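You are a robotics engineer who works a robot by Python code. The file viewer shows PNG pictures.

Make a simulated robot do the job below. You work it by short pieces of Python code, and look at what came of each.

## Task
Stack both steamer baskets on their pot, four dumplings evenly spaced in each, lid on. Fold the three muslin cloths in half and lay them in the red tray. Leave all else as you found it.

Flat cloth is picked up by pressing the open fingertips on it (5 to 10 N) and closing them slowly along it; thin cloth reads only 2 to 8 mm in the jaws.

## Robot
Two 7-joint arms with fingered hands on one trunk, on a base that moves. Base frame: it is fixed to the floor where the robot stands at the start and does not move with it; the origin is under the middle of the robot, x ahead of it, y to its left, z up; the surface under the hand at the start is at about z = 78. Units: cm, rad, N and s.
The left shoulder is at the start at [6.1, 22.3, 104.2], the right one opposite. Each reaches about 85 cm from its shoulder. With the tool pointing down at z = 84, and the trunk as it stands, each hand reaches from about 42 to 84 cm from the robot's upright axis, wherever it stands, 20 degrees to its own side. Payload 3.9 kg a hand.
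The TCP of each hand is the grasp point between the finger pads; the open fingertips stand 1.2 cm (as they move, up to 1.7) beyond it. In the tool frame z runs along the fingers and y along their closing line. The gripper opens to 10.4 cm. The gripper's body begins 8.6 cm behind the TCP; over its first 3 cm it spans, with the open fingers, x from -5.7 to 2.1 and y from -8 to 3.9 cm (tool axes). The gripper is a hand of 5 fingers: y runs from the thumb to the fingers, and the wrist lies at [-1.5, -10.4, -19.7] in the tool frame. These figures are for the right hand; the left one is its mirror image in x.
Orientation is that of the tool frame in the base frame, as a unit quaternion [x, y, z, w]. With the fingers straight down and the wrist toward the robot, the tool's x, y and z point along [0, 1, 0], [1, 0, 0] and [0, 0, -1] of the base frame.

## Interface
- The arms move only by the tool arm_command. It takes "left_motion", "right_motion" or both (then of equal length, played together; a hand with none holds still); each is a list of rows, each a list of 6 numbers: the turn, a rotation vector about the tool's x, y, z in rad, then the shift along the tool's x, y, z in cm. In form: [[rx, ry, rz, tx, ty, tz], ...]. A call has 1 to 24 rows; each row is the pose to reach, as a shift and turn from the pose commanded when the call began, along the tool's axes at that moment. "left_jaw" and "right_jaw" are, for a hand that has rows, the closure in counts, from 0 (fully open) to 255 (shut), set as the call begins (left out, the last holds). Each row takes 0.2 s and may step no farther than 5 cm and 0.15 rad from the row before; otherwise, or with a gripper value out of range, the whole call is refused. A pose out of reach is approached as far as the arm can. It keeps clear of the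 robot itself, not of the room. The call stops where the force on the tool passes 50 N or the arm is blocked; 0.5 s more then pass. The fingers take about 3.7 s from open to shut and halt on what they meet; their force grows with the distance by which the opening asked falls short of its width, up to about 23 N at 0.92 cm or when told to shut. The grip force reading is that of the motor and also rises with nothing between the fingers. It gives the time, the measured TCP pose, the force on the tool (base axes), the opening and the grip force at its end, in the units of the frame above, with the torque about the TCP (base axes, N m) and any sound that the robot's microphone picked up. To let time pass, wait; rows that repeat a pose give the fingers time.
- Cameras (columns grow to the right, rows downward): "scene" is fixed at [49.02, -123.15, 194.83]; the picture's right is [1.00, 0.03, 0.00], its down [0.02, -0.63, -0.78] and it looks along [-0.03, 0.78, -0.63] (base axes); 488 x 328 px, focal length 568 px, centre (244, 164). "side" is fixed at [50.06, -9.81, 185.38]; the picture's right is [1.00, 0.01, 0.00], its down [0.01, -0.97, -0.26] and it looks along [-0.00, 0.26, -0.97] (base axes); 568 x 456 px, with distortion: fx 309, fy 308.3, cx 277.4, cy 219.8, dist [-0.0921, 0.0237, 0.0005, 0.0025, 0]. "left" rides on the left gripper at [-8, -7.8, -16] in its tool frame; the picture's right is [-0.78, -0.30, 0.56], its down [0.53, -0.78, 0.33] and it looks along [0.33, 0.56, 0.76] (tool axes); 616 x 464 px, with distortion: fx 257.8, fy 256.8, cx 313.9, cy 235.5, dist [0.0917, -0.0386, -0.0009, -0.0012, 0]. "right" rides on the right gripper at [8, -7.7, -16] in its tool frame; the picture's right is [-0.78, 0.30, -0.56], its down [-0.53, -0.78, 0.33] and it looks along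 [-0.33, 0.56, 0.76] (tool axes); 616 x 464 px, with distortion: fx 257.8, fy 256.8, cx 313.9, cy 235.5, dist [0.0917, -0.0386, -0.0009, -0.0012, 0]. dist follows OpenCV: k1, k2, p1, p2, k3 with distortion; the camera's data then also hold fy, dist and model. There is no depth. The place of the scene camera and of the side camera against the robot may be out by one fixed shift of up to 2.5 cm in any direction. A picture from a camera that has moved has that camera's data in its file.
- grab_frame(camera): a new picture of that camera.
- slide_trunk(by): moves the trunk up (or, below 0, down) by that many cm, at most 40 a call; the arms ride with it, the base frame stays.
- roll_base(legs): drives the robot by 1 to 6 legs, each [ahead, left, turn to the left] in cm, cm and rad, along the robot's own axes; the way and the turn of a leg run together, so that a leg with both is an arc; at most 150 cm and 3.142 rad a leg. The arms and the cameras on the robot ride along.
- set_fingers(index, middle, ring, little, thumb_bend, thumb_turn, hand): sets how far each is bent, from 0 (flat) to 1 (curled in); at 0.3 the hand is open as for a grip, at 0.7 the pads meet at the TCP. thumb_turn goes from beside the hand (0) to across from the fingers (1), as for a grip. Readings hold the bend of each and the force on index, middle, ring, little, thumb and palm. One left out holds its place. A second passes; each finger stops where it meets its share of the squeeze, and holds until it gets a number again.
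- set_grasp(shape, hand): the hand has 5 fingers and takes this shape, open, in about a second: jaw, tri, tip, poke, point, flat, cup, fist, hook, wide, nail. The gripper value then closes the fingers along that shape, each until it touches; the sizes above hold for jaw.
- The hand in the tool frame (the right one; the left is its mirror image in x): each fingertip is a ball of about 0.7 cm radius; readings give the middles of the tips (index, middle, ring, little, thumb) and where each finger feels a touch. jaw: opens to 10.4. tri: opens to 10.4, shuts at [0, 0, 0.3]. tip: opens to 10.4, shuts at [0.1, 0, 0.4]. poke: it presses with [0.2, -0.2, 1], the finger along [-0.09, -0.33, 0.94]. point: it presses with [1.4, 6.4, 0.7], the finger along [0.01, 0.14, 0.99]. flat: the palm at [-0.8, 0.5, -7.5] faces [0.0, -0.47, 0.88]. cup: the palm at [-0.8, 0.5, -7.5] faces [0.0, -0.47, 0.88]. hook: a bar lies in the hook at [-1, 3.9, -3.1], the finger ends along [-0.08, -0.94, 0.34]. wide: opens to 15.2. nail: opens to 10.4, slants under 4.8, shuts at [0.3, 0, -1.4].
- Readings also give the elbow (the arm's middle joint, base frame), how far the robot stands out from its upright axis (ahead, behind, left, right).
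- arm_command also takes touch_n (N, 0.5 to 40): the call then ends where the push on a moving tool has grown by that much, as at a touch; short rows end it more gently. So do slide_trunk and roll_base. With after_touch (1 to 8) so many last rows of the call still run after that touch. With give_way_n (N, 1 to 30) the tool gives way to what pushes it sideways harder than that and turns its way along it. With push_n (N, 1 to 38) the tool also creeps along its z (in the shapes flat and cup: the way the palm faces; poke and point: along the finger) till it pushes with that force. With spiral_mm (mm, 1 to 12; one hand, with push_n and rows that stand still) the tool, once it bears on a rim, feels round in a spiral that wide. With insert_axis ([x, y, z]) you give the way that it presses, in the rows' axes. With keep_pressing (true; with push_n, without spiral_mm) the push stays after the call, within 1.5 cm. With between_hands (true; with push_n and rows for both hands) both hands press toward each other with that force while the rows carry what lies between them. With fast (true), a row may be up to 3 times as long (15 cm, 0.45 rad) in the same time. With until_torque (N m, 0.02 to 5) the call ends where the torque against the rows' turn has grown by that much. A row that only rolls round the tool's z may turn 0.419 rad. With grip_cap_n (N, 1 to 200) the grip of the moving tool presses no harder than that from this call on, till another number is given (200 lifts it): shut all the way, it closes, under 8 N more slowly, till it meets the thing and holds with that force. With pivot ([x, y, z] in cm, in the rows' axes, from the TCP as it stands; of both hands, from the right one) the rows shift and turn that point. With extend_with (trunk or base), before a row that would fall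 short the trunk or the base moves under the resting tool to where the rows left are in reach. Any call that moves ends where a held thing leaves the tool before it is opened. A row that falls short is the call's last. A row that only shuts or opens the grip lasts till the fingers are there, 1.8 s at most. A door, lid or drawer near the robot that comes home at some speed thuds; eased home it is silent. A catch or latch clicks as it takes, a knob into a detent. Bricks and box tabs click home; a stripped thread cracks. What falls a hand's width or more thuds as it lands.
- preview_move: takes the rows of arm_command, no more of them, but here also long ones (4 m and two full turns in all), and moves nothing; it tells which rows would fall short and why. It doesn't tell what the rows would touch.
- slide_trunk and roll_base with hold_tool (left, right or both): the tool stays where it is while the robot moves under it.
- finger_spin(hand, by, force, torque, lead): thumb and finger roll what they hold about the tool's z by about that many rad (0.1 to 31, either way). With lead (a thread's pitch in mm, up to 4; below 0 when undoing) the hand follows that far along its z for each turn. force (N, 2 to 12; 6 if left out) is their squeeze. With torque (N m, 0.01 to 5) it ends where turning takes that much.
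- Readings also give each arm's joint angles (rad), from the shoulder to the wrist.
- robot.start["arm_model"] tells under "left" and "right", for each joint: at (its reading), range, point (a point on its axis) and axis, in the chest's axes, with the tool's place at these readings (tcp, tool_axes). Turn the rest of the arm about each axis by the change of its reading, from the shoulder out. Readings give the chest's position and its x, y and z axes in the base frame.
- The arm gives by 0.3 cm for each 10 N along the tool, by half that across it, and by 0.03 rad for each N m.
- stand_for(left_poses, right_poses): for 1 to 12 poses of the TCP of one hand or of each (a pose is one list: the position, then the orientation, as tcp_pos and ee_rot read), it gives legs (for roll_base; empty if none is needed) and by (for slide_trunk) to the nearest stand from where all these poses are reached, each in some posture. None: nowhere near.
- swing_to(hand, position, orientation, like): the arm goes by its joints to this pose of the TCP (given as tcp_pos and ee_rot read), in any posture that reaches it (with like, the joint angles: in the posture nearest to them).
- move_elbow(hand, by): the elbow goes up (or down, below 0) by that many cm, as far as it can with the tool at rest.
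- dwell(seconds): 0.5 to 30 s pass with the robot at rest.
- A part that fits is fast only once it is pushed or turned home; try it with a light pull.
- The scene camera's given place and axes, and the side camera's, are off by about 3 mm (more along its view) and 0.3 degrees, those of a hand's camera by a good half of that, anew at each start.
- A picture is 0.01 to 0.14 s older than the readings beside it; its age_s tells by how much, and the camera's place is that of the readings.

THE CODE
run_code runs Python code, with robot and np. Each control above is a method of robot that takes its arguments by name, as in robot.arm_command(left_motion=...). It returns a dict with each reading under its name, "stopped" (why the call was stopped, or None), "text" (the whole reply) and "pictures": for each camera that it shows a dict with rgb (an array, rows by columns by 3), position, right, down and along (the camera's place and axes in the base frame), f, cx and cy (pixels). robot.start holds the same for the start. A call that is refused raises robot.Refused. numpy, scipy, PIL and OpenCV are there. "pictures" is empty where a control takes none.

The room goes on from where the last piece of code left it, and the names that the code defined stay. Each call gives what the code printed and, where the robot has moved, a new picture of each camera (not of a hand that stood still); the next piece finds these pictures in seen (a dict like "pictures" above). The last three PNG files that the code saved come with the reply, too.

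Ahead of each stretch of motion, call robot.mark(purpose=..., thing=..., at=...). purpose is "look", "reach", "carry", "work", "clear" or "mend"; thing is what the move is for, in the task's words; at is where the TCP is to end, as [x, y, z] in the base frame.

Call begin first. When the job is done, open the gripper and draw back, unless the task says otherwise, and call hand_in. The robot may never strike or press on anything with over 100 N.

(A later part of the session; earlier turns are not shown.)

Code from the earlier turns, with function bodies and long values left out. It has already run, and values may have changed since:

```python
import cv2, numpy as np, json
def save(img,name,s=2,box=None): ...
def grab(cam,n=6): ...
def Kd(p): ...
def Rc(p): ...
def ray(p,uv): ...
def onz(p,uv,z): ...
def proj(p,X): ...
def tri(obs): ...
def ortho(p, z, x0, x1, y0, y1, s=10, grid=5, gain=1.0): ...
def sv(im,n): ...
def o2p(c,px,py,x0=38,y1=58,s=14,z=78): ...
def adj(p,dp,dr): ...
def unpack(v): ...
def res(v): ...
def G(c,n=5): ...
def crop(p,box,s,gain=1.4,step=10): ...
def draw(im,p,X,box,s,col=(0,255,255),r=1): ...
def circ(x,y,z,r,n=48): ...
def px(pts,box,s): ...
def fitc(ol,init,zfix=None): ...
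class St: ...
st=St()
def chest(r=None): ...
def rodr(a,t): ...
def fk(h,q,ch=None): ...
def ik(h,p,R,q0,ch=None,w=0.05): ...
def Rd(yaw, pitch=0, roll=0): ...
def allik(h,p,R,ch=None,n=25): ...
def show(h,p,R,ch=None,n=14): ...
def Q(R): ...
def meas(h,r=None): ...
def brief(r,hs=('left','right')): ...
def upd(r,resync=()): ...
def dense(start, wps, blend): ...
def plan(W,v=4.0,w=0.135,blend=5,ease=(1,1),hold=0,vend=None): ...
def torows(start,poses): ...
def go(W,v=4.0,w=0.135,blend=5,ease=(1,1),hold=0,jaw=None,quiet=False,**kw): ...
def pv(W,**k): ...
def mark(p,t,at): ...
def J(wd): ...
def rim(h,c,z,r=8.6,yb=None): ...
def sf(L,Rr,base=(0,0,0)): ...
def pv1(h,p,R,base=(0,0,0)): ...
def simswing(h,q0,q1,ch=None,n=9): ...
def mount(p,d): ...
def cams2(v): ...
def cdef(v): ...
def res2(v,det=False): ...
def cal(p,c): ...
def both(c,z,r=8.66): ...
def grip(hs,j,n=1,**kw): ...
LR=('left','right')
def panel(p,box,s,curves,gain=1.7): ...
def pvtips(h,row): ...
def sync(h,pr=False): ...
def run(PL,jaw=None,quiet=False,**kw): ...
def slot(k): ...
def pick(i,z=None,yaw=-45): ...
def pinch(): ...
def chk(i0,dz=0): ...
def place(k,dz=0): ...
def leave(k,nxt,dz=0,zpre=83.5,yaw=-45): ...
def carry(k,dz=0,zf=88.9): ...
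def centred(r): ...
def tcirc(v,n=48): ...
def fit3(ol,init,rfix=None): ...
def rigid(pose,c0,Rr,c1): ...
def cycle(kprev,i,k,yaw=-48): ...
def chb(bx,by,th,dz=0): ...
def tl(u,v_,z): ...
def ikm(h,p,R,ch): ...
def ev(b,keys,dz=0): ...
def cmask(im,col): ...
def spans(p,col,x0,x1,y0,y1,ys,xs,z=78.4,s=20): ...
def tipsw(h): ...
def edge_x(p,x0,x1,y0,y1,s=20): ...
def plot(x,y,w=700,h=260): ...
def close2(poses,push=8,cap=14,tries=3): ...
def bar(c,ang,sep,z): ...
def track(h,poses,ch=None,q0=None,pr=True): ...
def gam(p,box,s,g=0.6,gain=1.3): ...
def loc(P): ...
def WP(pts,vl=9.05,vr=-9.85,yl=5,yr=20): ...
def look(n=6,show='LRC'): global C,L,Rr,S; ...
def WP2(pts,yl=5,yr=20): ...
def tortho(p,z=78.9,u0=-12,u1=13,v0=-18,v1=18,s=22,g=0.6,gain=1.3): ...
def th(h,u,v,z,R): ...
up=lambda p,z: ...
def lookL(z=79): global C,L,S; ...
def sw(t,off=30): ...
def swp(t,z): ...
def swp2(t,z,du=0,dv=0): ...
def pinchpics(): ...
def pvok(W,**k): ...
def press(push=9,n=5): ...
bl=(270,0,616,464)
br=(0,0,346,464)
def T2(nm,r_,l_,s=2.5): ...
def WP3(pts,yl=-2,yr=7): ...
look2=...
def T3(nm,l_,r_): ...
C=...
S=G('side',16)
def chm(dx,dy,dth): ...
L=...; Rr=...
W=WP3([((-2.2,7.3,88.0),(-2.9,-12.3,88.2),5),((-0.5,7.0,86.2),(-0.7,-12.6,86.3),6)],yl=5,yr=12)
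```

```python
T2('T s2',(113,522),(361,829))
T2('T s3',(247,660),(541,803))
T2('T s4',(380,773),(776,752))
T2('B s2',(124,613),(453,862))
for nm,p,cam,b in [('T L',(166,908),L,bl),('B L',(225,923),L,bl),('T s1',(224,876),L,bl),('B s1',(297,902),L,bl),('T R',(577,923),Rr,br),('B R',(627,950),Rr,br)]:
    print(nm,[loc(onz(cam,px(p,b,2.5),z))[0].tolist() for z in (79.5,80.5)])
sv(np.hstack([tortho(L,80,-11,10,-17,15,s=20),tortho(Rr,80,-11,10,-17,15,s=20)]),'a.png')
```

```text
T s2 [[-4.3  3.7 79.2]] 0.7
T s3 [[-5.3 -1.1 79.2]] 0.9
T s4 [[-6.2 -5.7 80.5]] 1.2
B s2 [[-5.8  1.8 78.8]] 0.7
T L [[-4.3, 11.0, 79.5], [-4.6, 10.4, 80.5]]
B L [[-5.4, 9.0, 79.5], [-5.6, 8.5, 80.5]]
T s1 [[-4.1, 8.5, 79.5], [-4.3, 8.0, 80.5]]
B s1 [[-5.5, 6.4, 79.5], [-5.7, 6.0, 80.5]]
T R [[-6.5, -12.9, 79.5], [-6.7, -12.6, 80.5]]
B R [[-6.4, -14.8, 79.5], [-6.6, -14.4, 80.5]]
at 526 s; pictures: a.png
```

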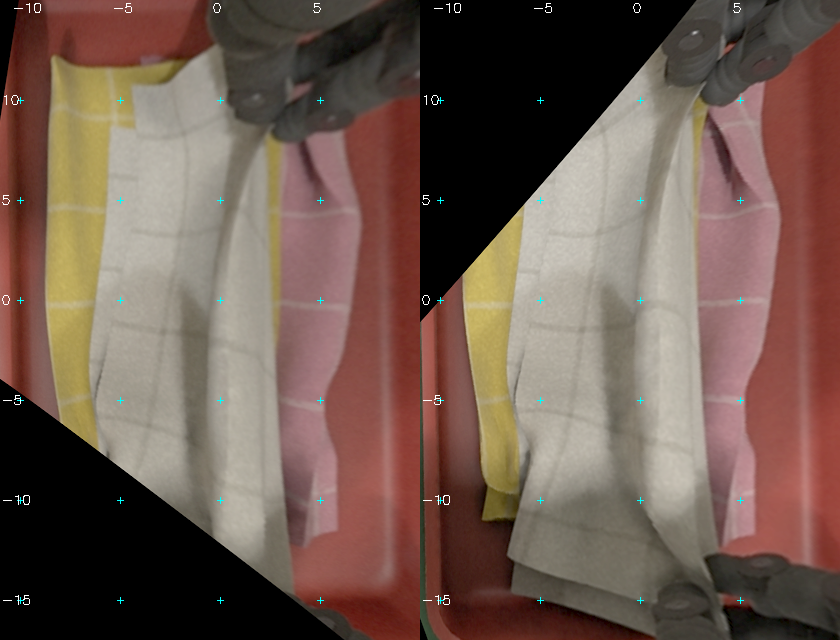

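```python
W=WP3([((0.8,6.7,84.2),(0.8,-12.9,84.4),6),((1.4,6.2,82.2),(1.5,-13.4,82.5),6)],yl=5,yr=12)
if pvok(W):
    go(W,v=1.0,blend=2)
    look2()
```

```text
every row is in reach
t 527.7 stopped None []
  left [58.08, 71.2, 82.19] F [-0.2, 0.5, 0.2] T [-0.13, -0.04, -0.07] w 0.0 g 14.0 ff [0.1, 0.0, 0.0, 0.0, 0.0, 0.0] 
    q [1.805, 0.415, -1.848, 0.794, 1.89, -0.679, -0.152] el [16.2, 64.0, 105.1]
  right [59.02, 51.57, 82.45] F [-0.1, 1.1, 0.4] T [-0.09, 0.06, -0.04] w 0.15 g 13.7 ff [0.0, 0.0, 0.0, 0.0, 0.1, 0.0] 
    q [1.777, 0.058, -1.71, 1.155, 0.89, -1.382, 1.545] el [46.7, 17.1, 104.6]
at 528 s; pictures: scene, right, left, side, a.png, b.png, c.png
```

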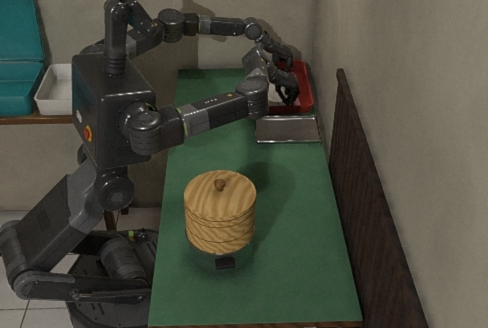

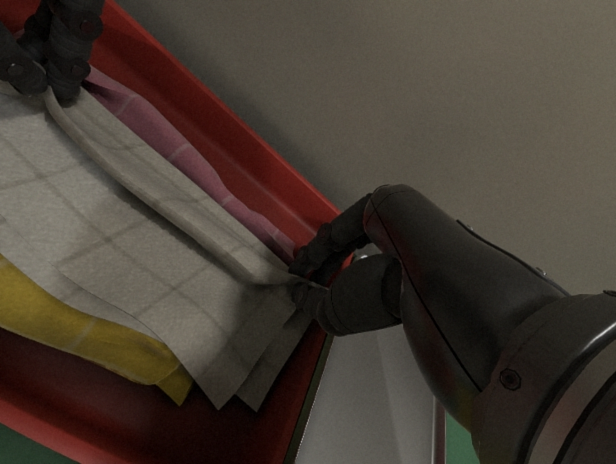

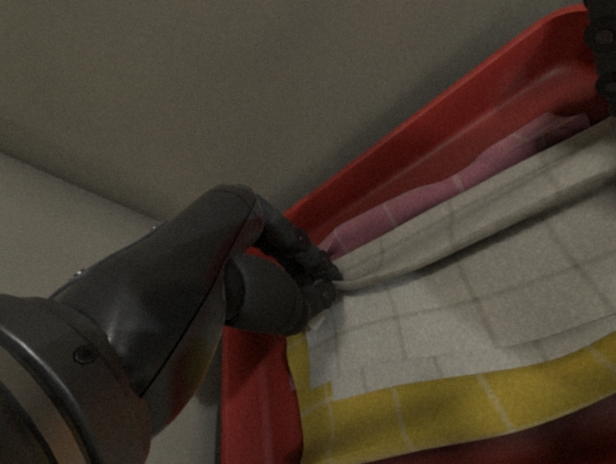

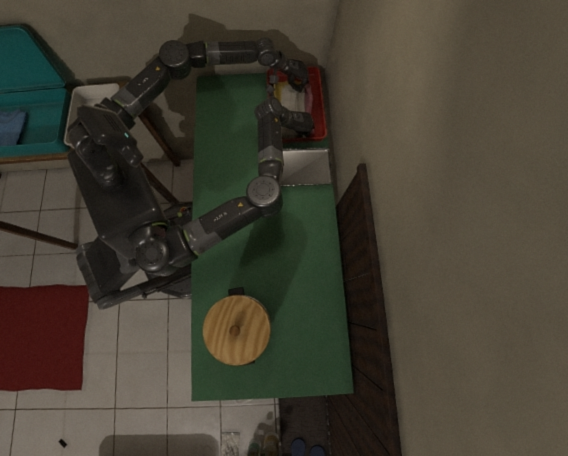

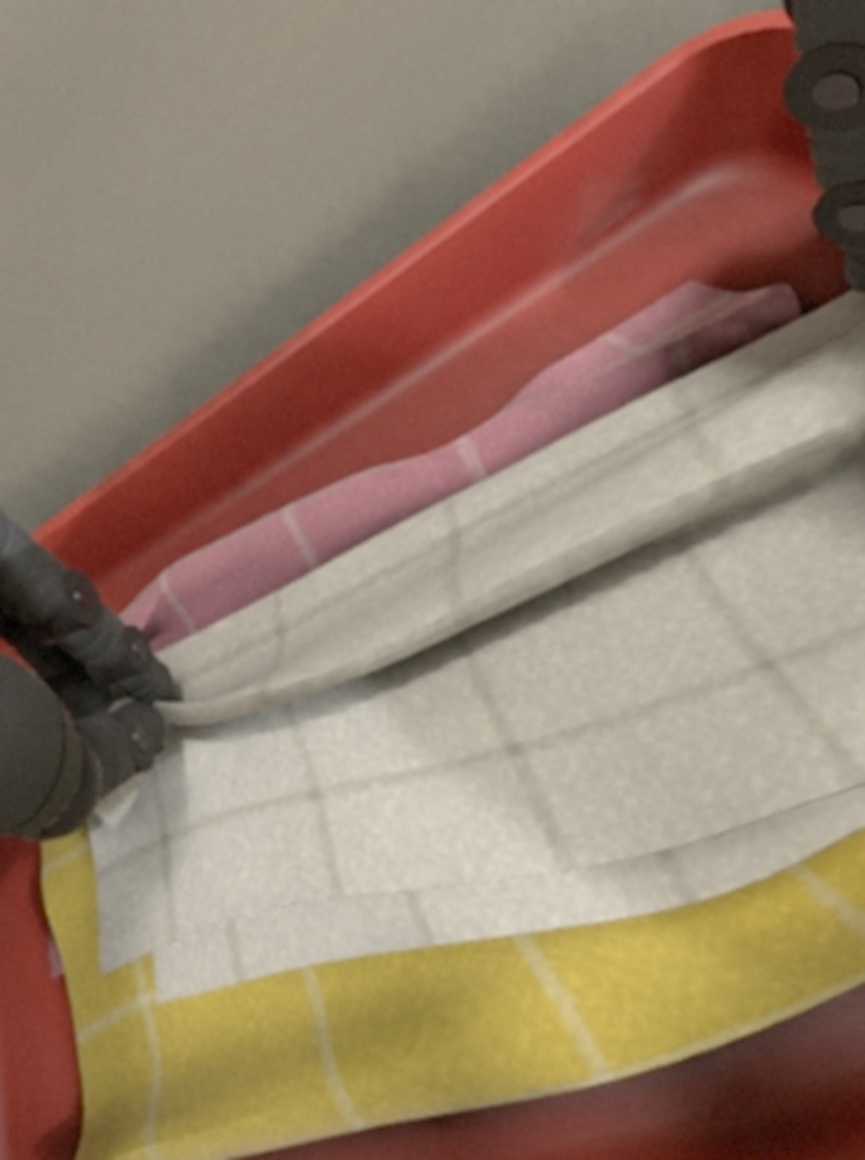

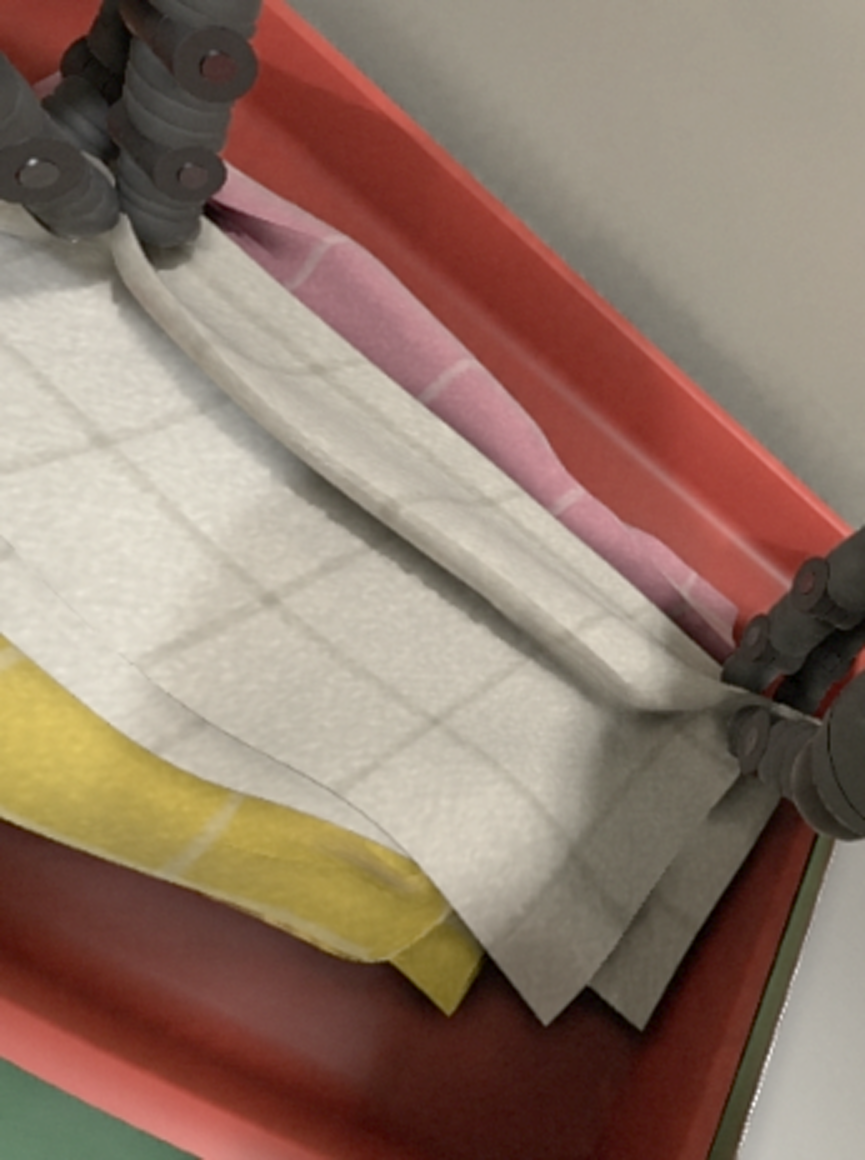

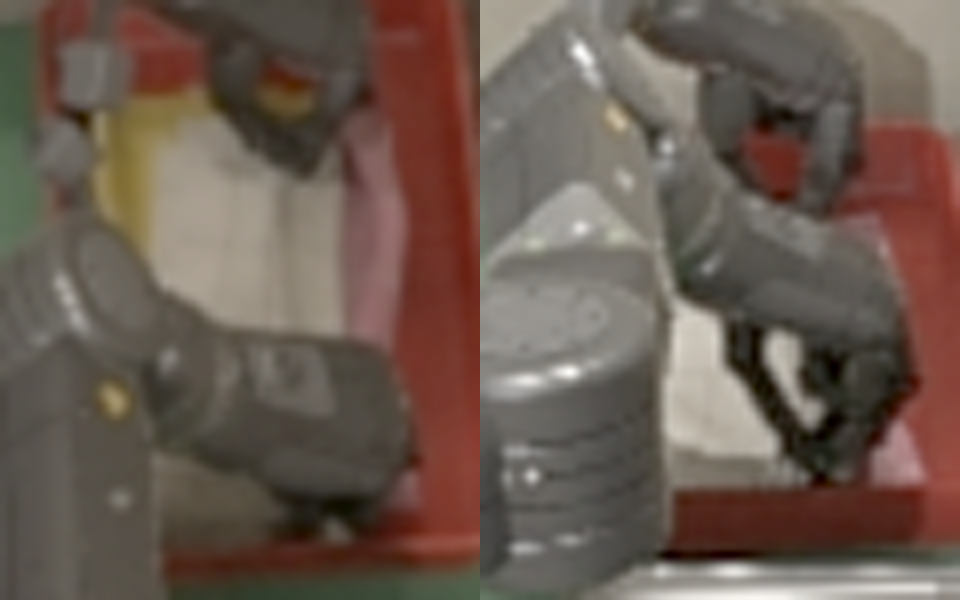

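```python
for nm,p,cam,b in [('T L',(103,975),L,bl),('B L',(160,1002),L,bl),('T s2',(338,897),L,bl),('B s2',(430,945),L,bl),('T s3',(572,870),L,bl),('B s3',(693,903),L,bl),('T R',(547,1027),Rr,br),('B R',(642,1032),Rr,br)]:
    print(nm,[loc(onz(cam,px(p,b,2.5),z))[0].tolist() for z in (79,79.5)])
T2('ridge s2',(207,352),(272,700))
T2('ridge s3',(393,512),(460,610))
T2('ridge s4',(562,632),(722,480))
T2('fold s2',(362,363),(280,592))
T2('fold s3',(520,493),(452,500))
T2('cross s3',(268,598),(517,750))
T2('cross s4',(433,721),(770,665))
sv(np.hstack([tortho(L,79.5,-11,10,-17,15,s=20),tortho(Rr,79.5,-11,10,-17,15,s=20)]),'a.png')
```

```text
T L [[-4.1, 10.9, 79.0], [-4.2, 10.5, 79.5]]
B L [[-5.2, 9.1, 79.0], [-5.3, 8.8, 79.5]]
T s2 [[-4.4, 3.3, 79.0], [-4.5, 3.2, 79.5]]
B s2 [[-5.9, 1.8, 79.0], [-5.9, 1.6, 79.5]]
T s3 [[-5.4, -1.7, 79.0], [-5.4, -1.7, 79.5]]
B s3 [[-6.5, -3.2, 79.0], [-6.5, -3.1, 79.5]]
T R [[-7.2, -13.4, 79.0], [-7.2, -13.2, 79.5]]
B R [[-6.3, -15.7, 79.0], [-6.3, -15.4, 79.5]]
ridge s2 [[-0.3  2.  82.1]] 0.6
ridge s3 [[-0.4 -2.7 81.8]] 1.9
ridge s4 [[-0.8 -7.5 82.7]] 1.9
fold s2 [[ 2.7  0.8 81.3]] 1.3
fold s3 [[ 2.7 -4.1 81.2]] 0.9
cross s3 [[-3.  -2.1 79.6]] 0.6
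cross s4 [[-3.4 -6.7 80.1]] 0.9
at 528 s; pictures: a.png
```

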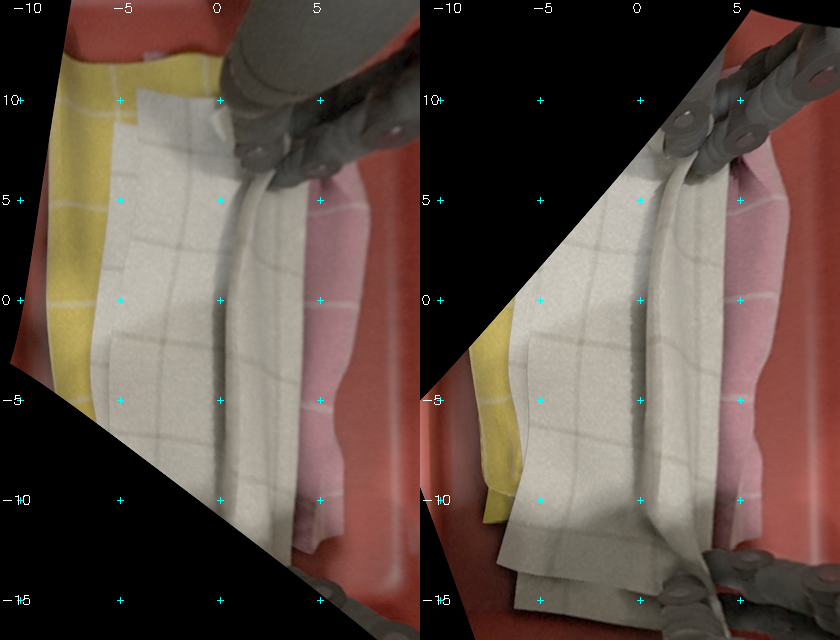

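```python
W=WP3([((3.0,6.2,82.0),(2.4,-13.3,82.0),8)],yl=5,yr=12)
if pvok(W):
    go(W,v=0.8,blend=2,quiet=True)
    mark('clear','white muslin cloth',tl(3.0,6.2,90))
    grip(LR,J(2.0),3,quiet=True)
    W=WP3([((3.3,6.2,84.5),(2.8,-13.3,84.5),8),((2.0,6.6,90.0),(1.6,-13.0,90.0),8)],yl=5,yr=12)
    if pvok(W):
        go(W,v=1.5,blend=2)
    look2()
    sv(np.hstack([tortho(L,79.5,-11,10,-17,15,s=20),tortho(Rr,79.5,-11,10,-17,15,s=20)]),'a.png')
```

```text
every row is in reach
every row is in reach
t 532.9 stopped None []
  left [58.53, 71.57, 90.0] F [-0.2, 0.9, 0.4] T [-0.11, 0.01, -0.07] w 2.22 g 0.0 ff [0.0, 0.0, 0.0, 0.0, 0.0, 0.1] 
    q [1.925, 0.421, -1.841, 0.791, 1.932, -0.763, -0.159] el [15.8, 64.0, 108.8]
  right [59.14, 52.0, 90.05] F [0.0, 0.1, 0.4] T [-0.03, 0.06, -0.01] w 2.02 g 0.1 ff [0.0, 0.0, 0.0, 0.0, 0.0, 0.0] 
    q [1.897, 0.047, -1.66, 1.15, 0.953, -1.456, 1.478] el [46.3, 17.2, 108.6]
at 533 s; pictures: scene, right, left, side, b.png, c.png, a.png
```

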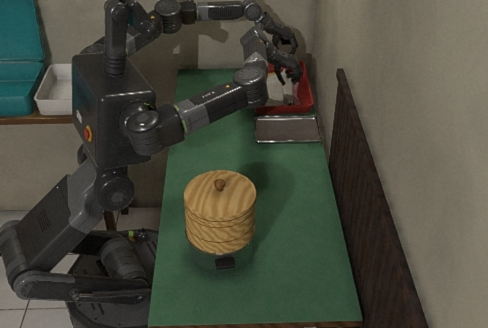

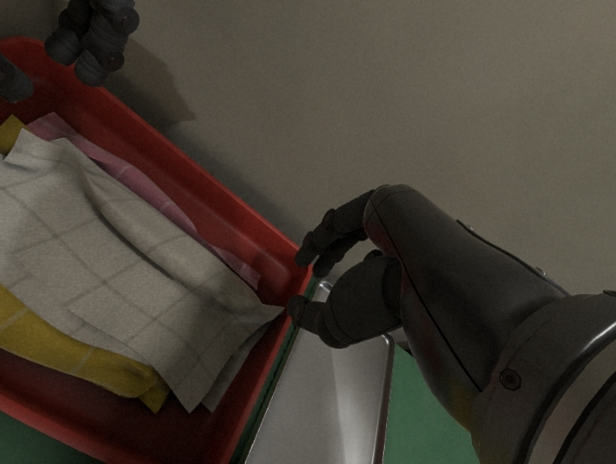

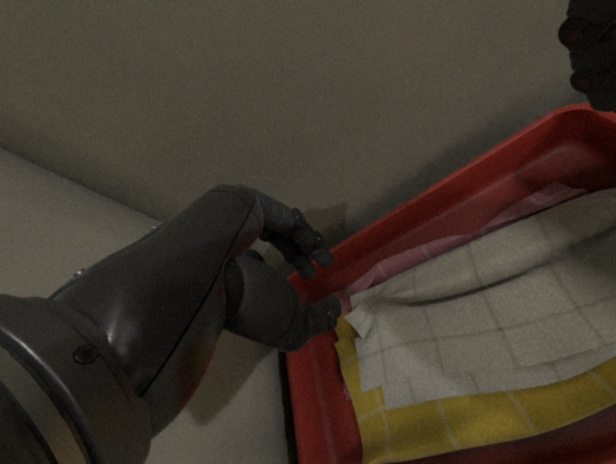

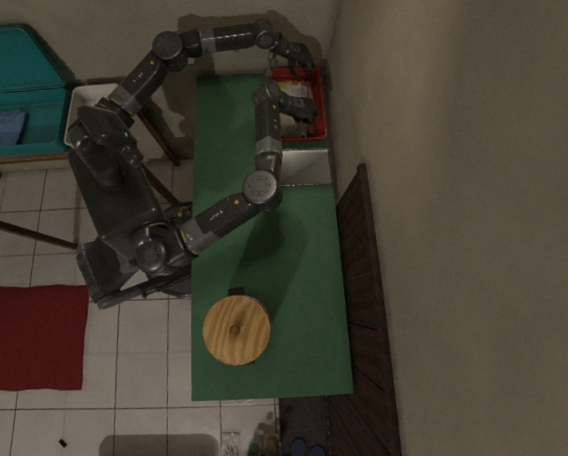

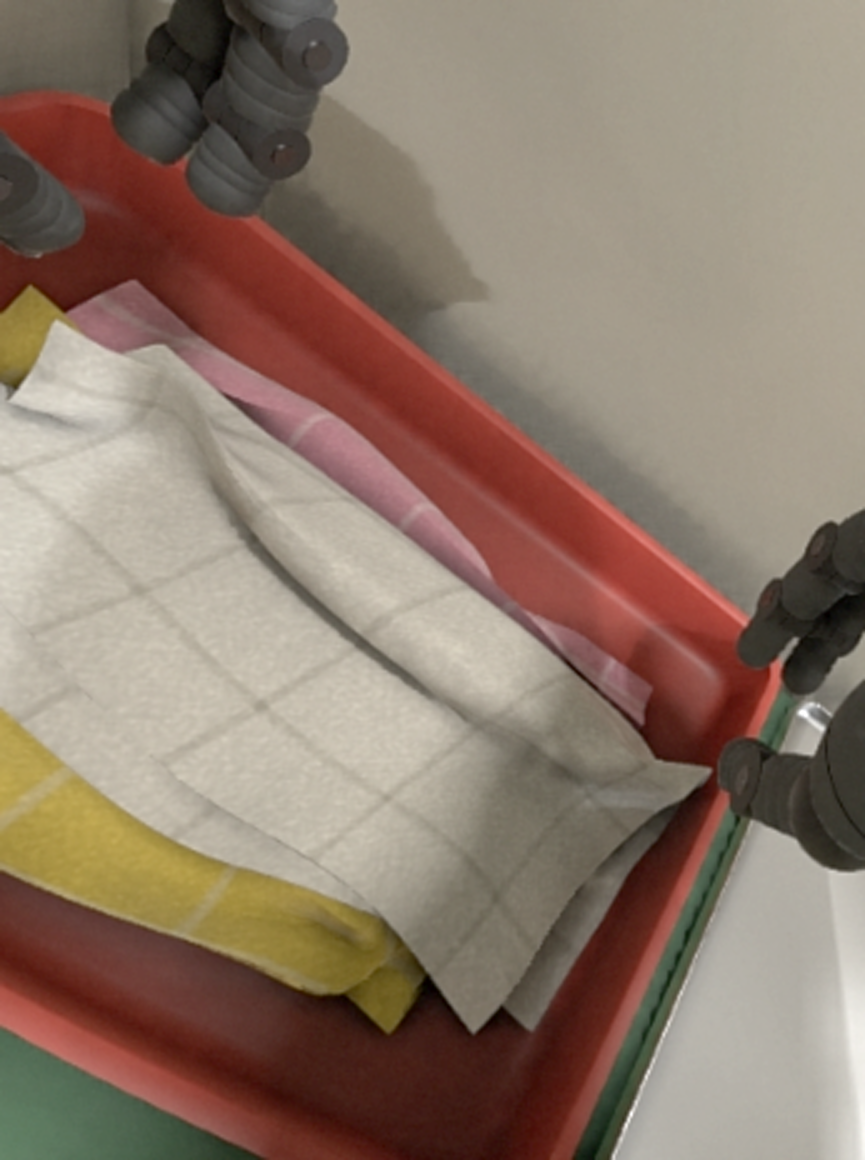

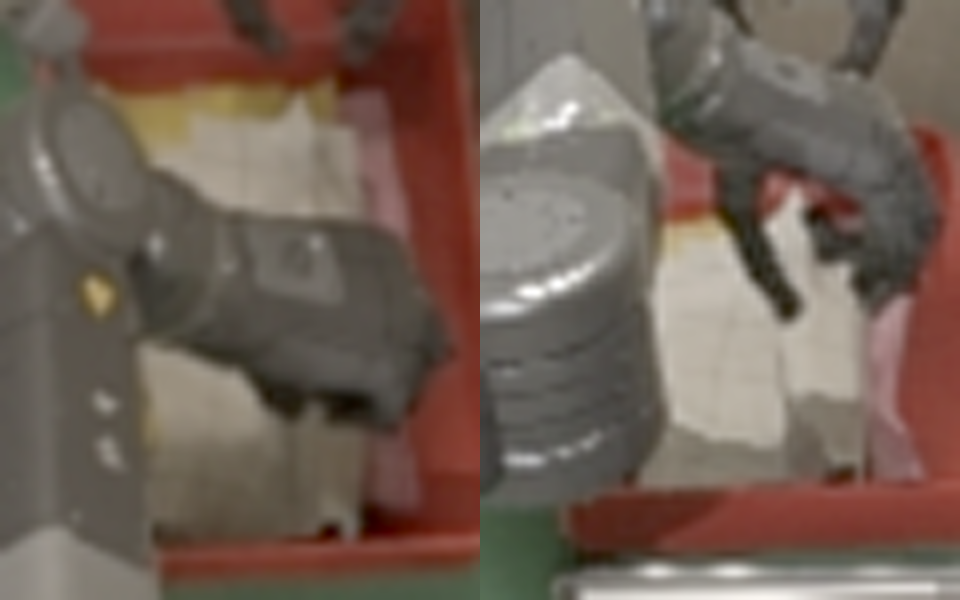

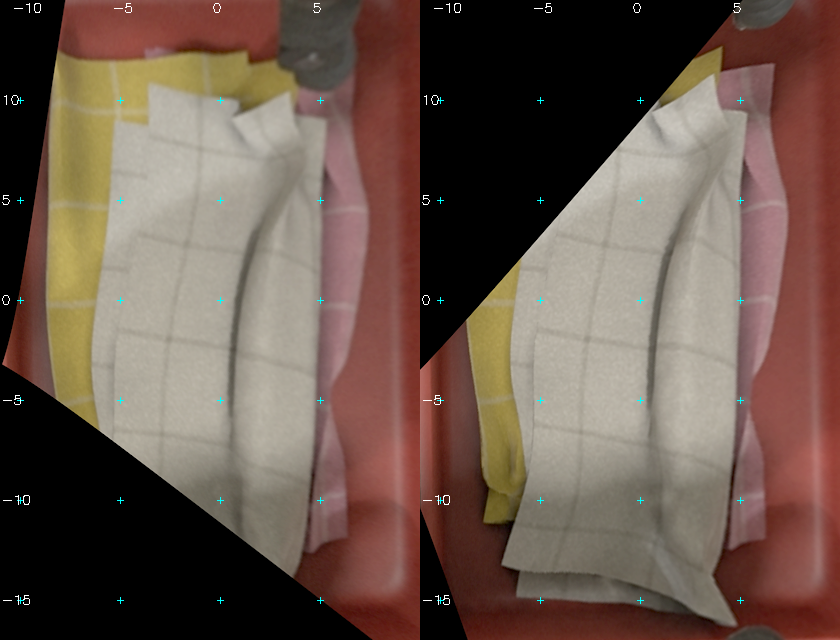

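```python
bl2=(320,170,616,430); br2=(0,100,320,430)
sv(gam(L,bl2,4,0.7,1.8),'a.png'); sv(gam(Rr,br2,3.5,0.7,1.8),'b.png')
sv(np.hstack([gam(S,(265,65,335,145),9),gam(C,(250,50,320,130),9)]),'c.png')
```

```text
at 533 s; pictures: a.png, b.png, c.png
```

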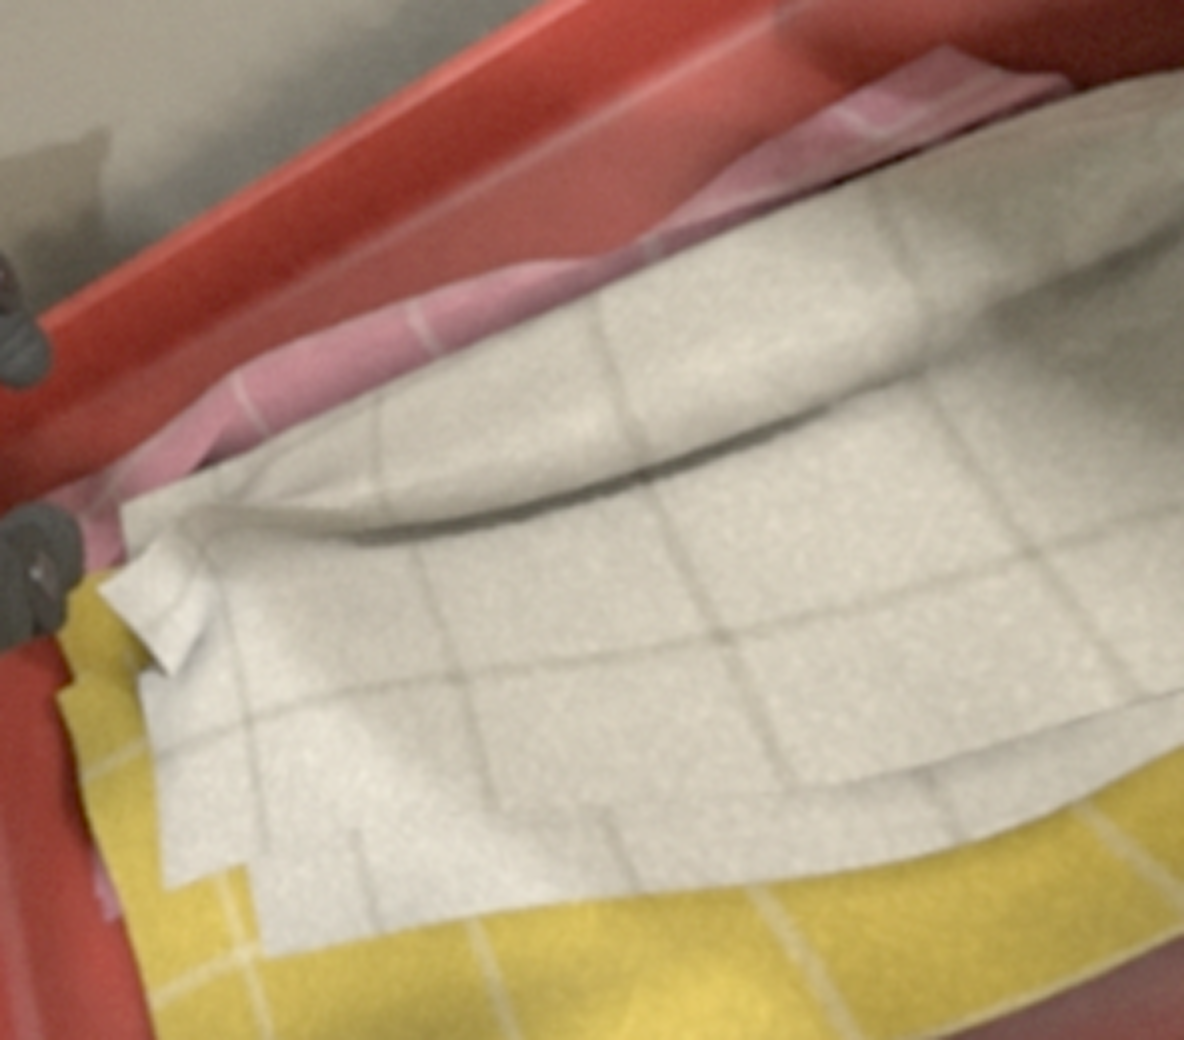

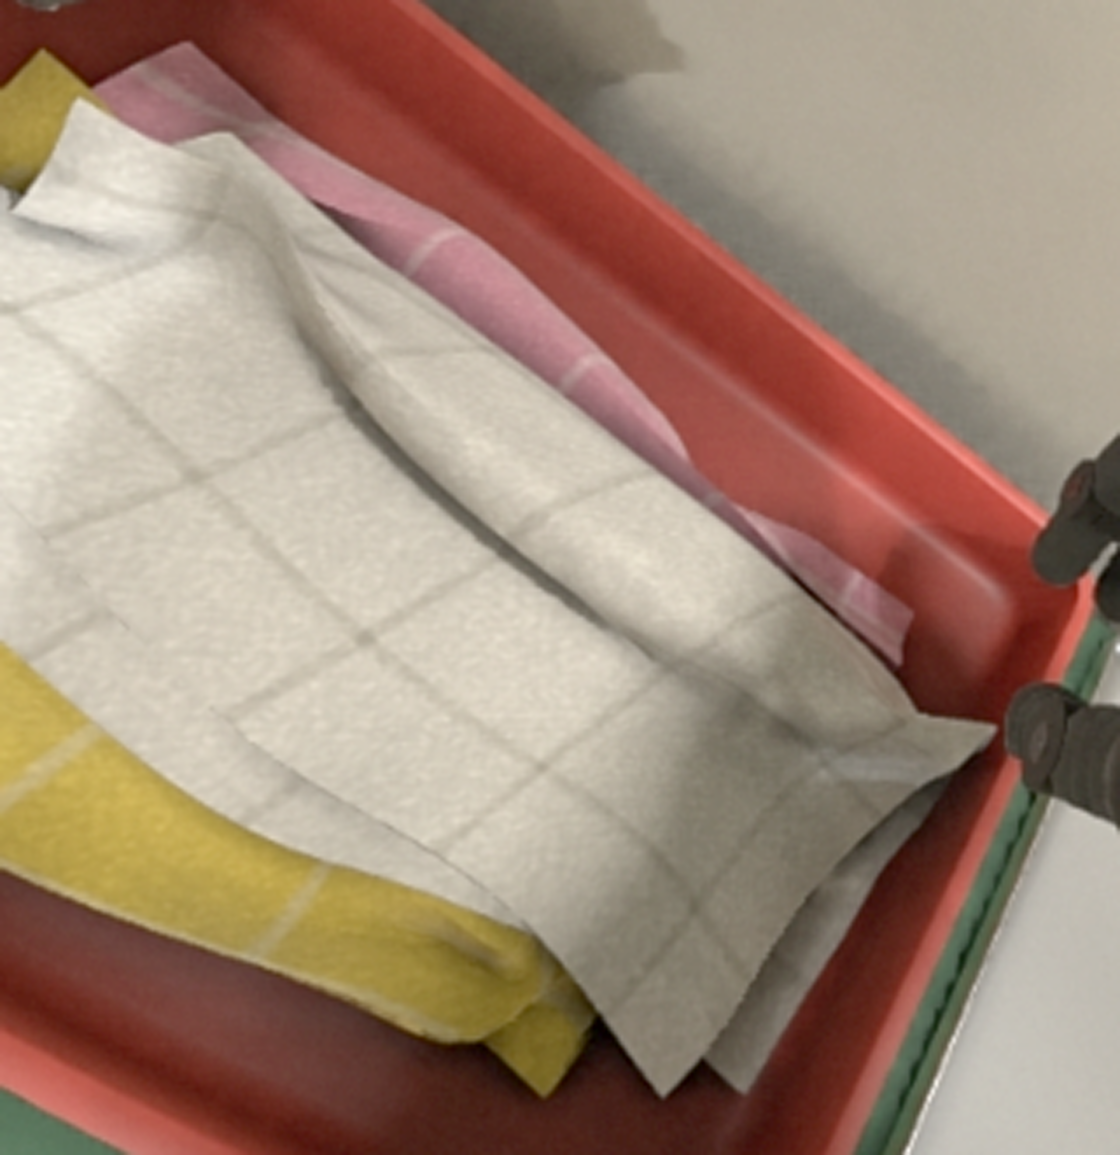

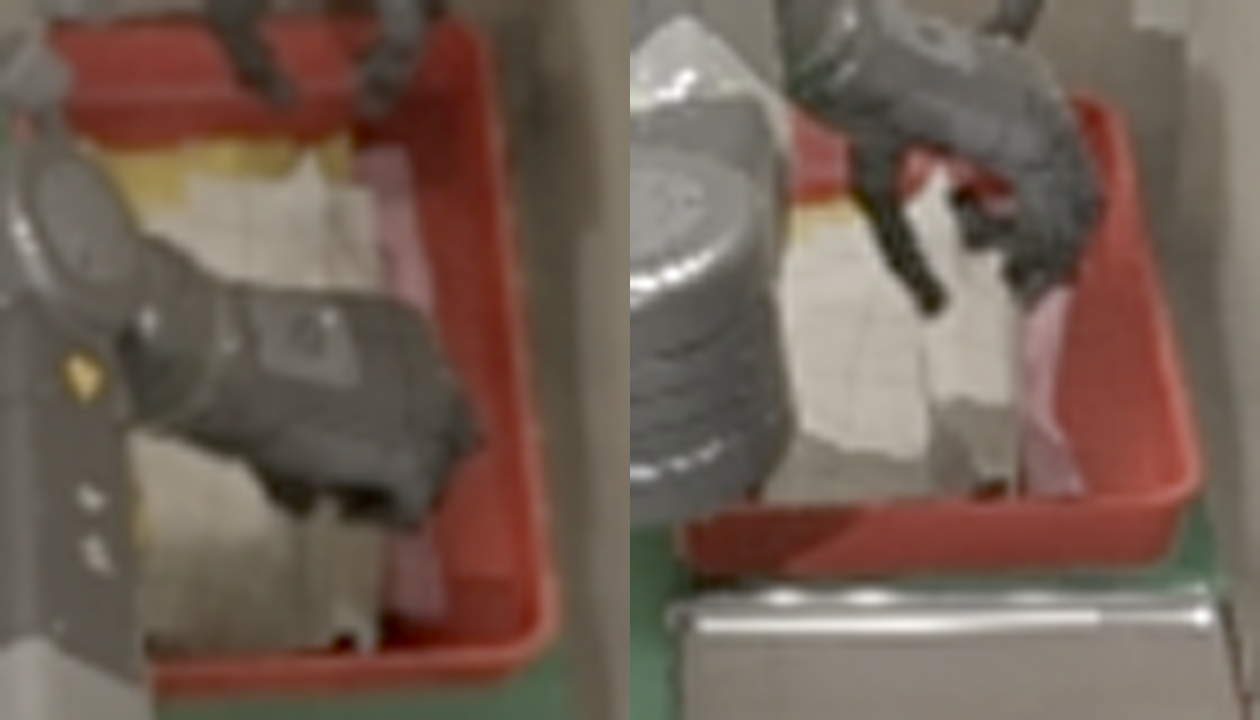

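```python
def T3(nm,r_,l_):
    X,e=tri([(Rr,px(r_,br2,3.5)),(L,px(l_,bl2,4))]); print(nm,loc(X),np.round(np.abs(e).max(),1))
T3('left peak',(80,98),(100,587))
T3('left ruffle',(10,211),(172,673))
T3('fold left end',(232,134),(122,505))
T3('ridge s3',(530,520),(630,430))
T3('ridge s2',(365,360),(385,505))
T3('ridge s4',(715,640),(920,290))
T3('fold s3',(655,473),(594,297))
T3('cross s2',(188,475),(458,680))
T3('cross s3',(367,638),(722,637))
T3('cross s4',(543,766),(1028,553))
X,e=tri([(Rr,px((997,728),br2,3.5)),(S,px((366,640),(265,65,335,145),9))]); print('right tip',loc(X),e)
for z in (80,81,82,83): print(z,loc(onz(Rr,px((997,728),br2,3.5),z)))
for nm,p,cam,b,s in [('T L',(168,890),L,bl2,4),('B L',(267,957),L,bl2,4),('T R',(663,1098),Rr,br2,3.5),('B R',(745,1095),Rr,br2,3.5)]:
    print(nm,[loc(onz(cam,px(p,b,s),z))[0].tolist() for z in (79,79.5)])
```

```text
left peak [[ 1.6  8.4 83.6]] 0.8
left ruffle [[ 0.   8.4 81.1]] 1.5
fold left end [[ 4.5  8.3 81. ]] 0.4
ridge s3 [[ 0.7 -2.7 81.8]] 1.2
ridge s2 [[ 1.1  2.  82.3]] 0.3
ridge s4 [[ 0.8 -7.6 82. ]] 1.9
fold s3 [[ 3.8 -3.6 81.3]] 0.4
cross s2 [[-1.9  2.8 79.8]] 0.9
cross s3 [[-2.6 -1.9 79.3]] 0.3
cross s4 [[-3.  -6.6 79.7]] 0.3
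right tip [[  3.  -15.3  82.2]] [array([-0.6,  2.7]), array([ 0.6, -0.4])]
80 [[  4.5 -16.1  80. ]]
81 [[  3.9 -15.7  81. ]]
82 [[  3.4 -15.3  82. ]]
83 [[  2.8 -15.   83. ]]
T L [[-3.5, 11.0, 79.0], [-3.6, 10.8, 79.5]]
B L [[-5.2, 9.2, 79.0], [-5.3, 8.9, 79.5]]
T R [[-6.9, -13.4, 79.0], [-7.0, -13.2, 79.5]]
B R [[-6.1, -15.0, 79.0], [-6.2, -14.8, 79.5]]
at 533 s; pictures: none, as the robot has not moved
```

```python
tp=np.array(st.r['left_fingertips']); print(tp)
R4=Rd(5,4)
off=(R4@((tp[0]+tp[1])/2)); print(off, R4@tp[4])
def tcp_for(u,v,z): return tl(u,v,z)-off
pts=[tcp_for(0.7,8.6,85.0),tcp_for(1.3,8.7,83.2),tcp_for(2.8,8.9,81.7)]
W={'left':[(p,R4) for p in pts]}
print([loc(p) for p in pts])
if pvok(W):
    mark('work','white muslin cloth',pts[-1])
    go(W,v=1.3,blend=2)
    mark('clear','white muslin cloth',tcp_for(2.8,8.9,90))
    go({'left':[(tcp_for(2.9,8.9,85),R4),(tcp_for(2.0,8.0,90.5),R4)]},v=2.0,blend=2)
    L=G('left',10); Rr=G('right',10); S=G('side',16); C=G('scene',16)
    bl2=(300,150,616,430)
    sv(gam(L,bl2,3.5,0.7,1.8),'a.png'); sv(gam(Rr,br2,3.5,0.7,1.8),'b.png')
    sv(np.hstack([tortho(L,79.5,-11,10,-17,15,s=20),tortho(Rr,79.5,-11,10,-17,15,s=20)]),'c.png')
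```

```text
[[-0.89  1.71  0.4 ]
 [ 0.88  1.69  0.43]
 [ 2.46 -0.65 -5.46]
 [ 3.6  -0.9  -6.05]
 [-0.03 -1.89  0.29]]
[ 1.72  0.15 -0.3 ] [-1.86 -0.19 -0.42]
[array([[-1. ,  8.5, 85.3]]), array([[-0.4,  8.6, 83.5]]), array([[ 1.1,  8.8, 82. ]])]
every row is in reach
t 535.0 stopped None []
  left [57.5, 73.79, 81.96] F [-0.1, 0.7, 0.3] T [-0.1, -0.01, -0.06] w 2.22 g 0.1 ff [0.0, 0.1, 0.0, 0.0, 0.0, 0.0] 
    q [1.778, 0.379, -1.815, 0.632, 1.984, -0.756, -0.318] el [17.19, 63.3, 104.4]
t 536.6 stopped None []
  left [56.78, 72.82, 90.82] F [-0.1, 0.9, 0.1] T [-0.14, -0.01, -0.07] w 2.22 g 0.2 ff [0.0, 0.0, 0.0, 0.0, 0.1, 0.1] 
    q [1.946, 0.421, -1.843, 0.742, 1.967, -0.864, -0.209] el [15.7, 63.9, 109.5]
at 537 s; pictures: scene, left, side, a.png, b.png, c.png
```

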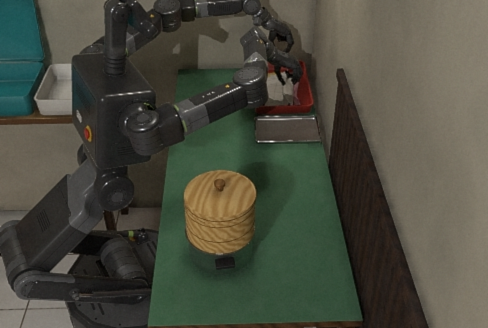

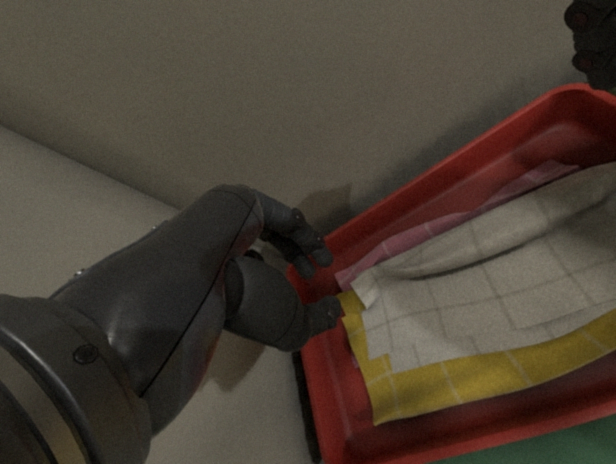

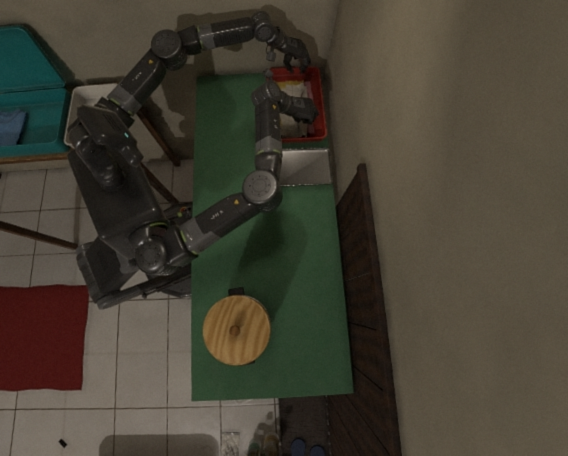

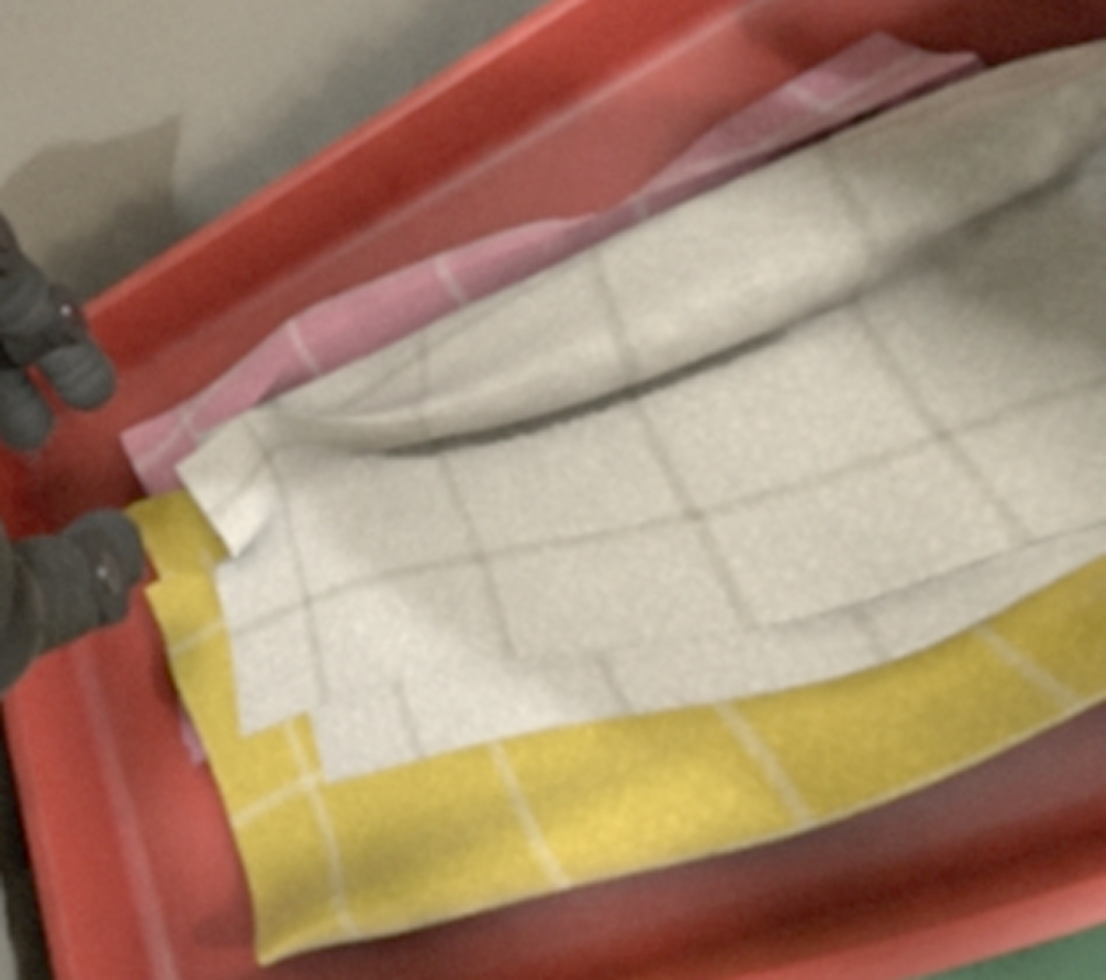

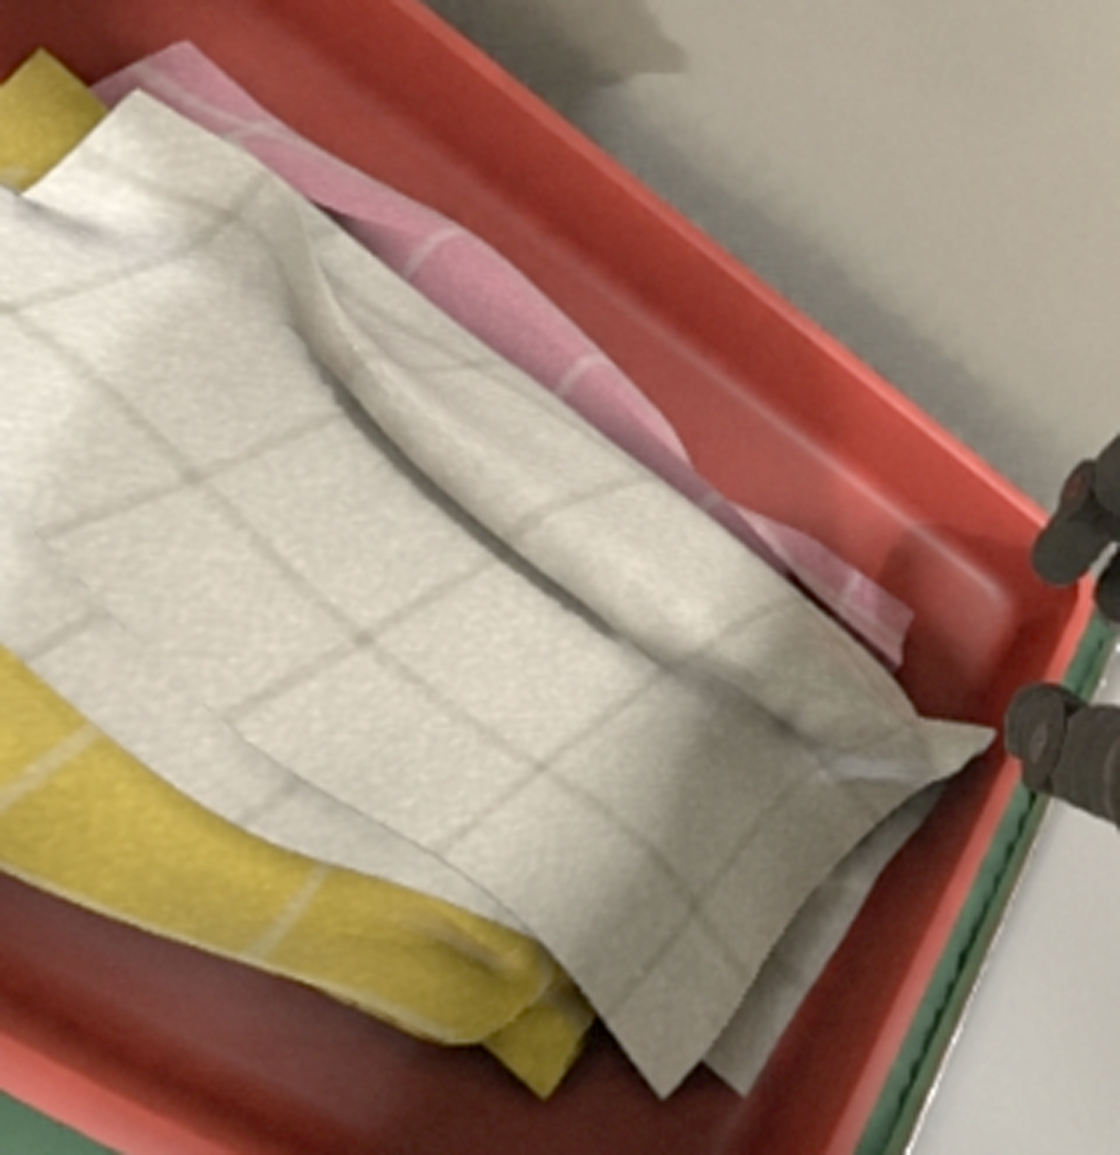

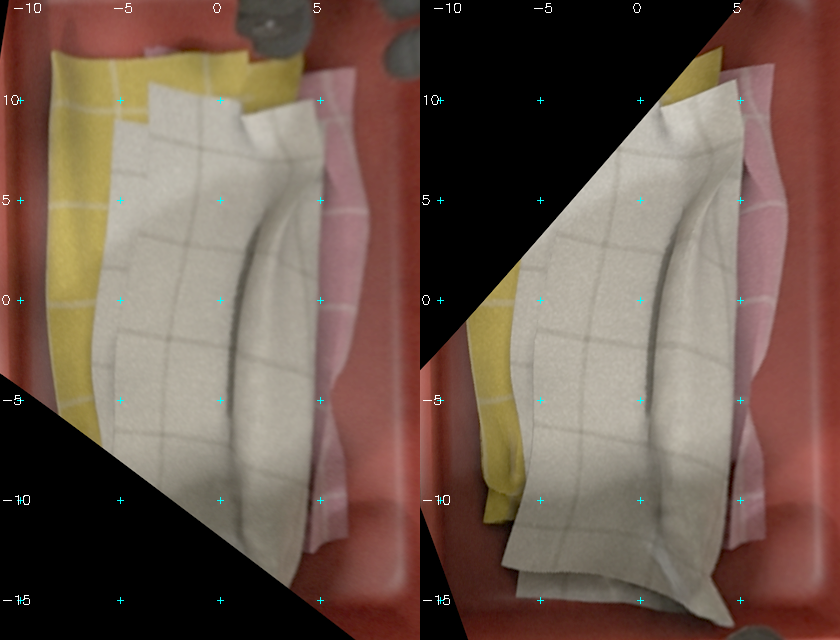

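```python
def T3(nm,r_,l_):
    X,e=tri([(Rr,px(r_,br2,3.5)),(L,px(l_,bl2,3.5))]); print(nm,loc(X),np.round(np.abs(e).max(),1))
T3('left peak',(137,90),(177,467))
T3('ridge s2',(365,365),(425,420))
print(st.r['robot x, y, heading'], st.r['stands out'])
for h in LR: print(h, np.round(st.cmd[h][0],1), st.r[h+'_elbow'])
sv(gam(C,(120,0,380,328),3),'a.png'); sv(gam(S,(120,0,380,420),2.5),'b.png')
```

```text
left peak [[ 2.9  8.7 82.8]] 0.7
ridge s2 [[ 1.3  2.  82. ]] 0.2
[1.82, 16.28, 0.538] [82.0, 43.0, 41.0, 29.0]
left [56.8 72.8 90.8] [15.7, 63.9, 109.5]
right [59.1 52.  90. ] [46.3, 17.2, 108.6]
at 537 s; pictures: a.png, b.png
```

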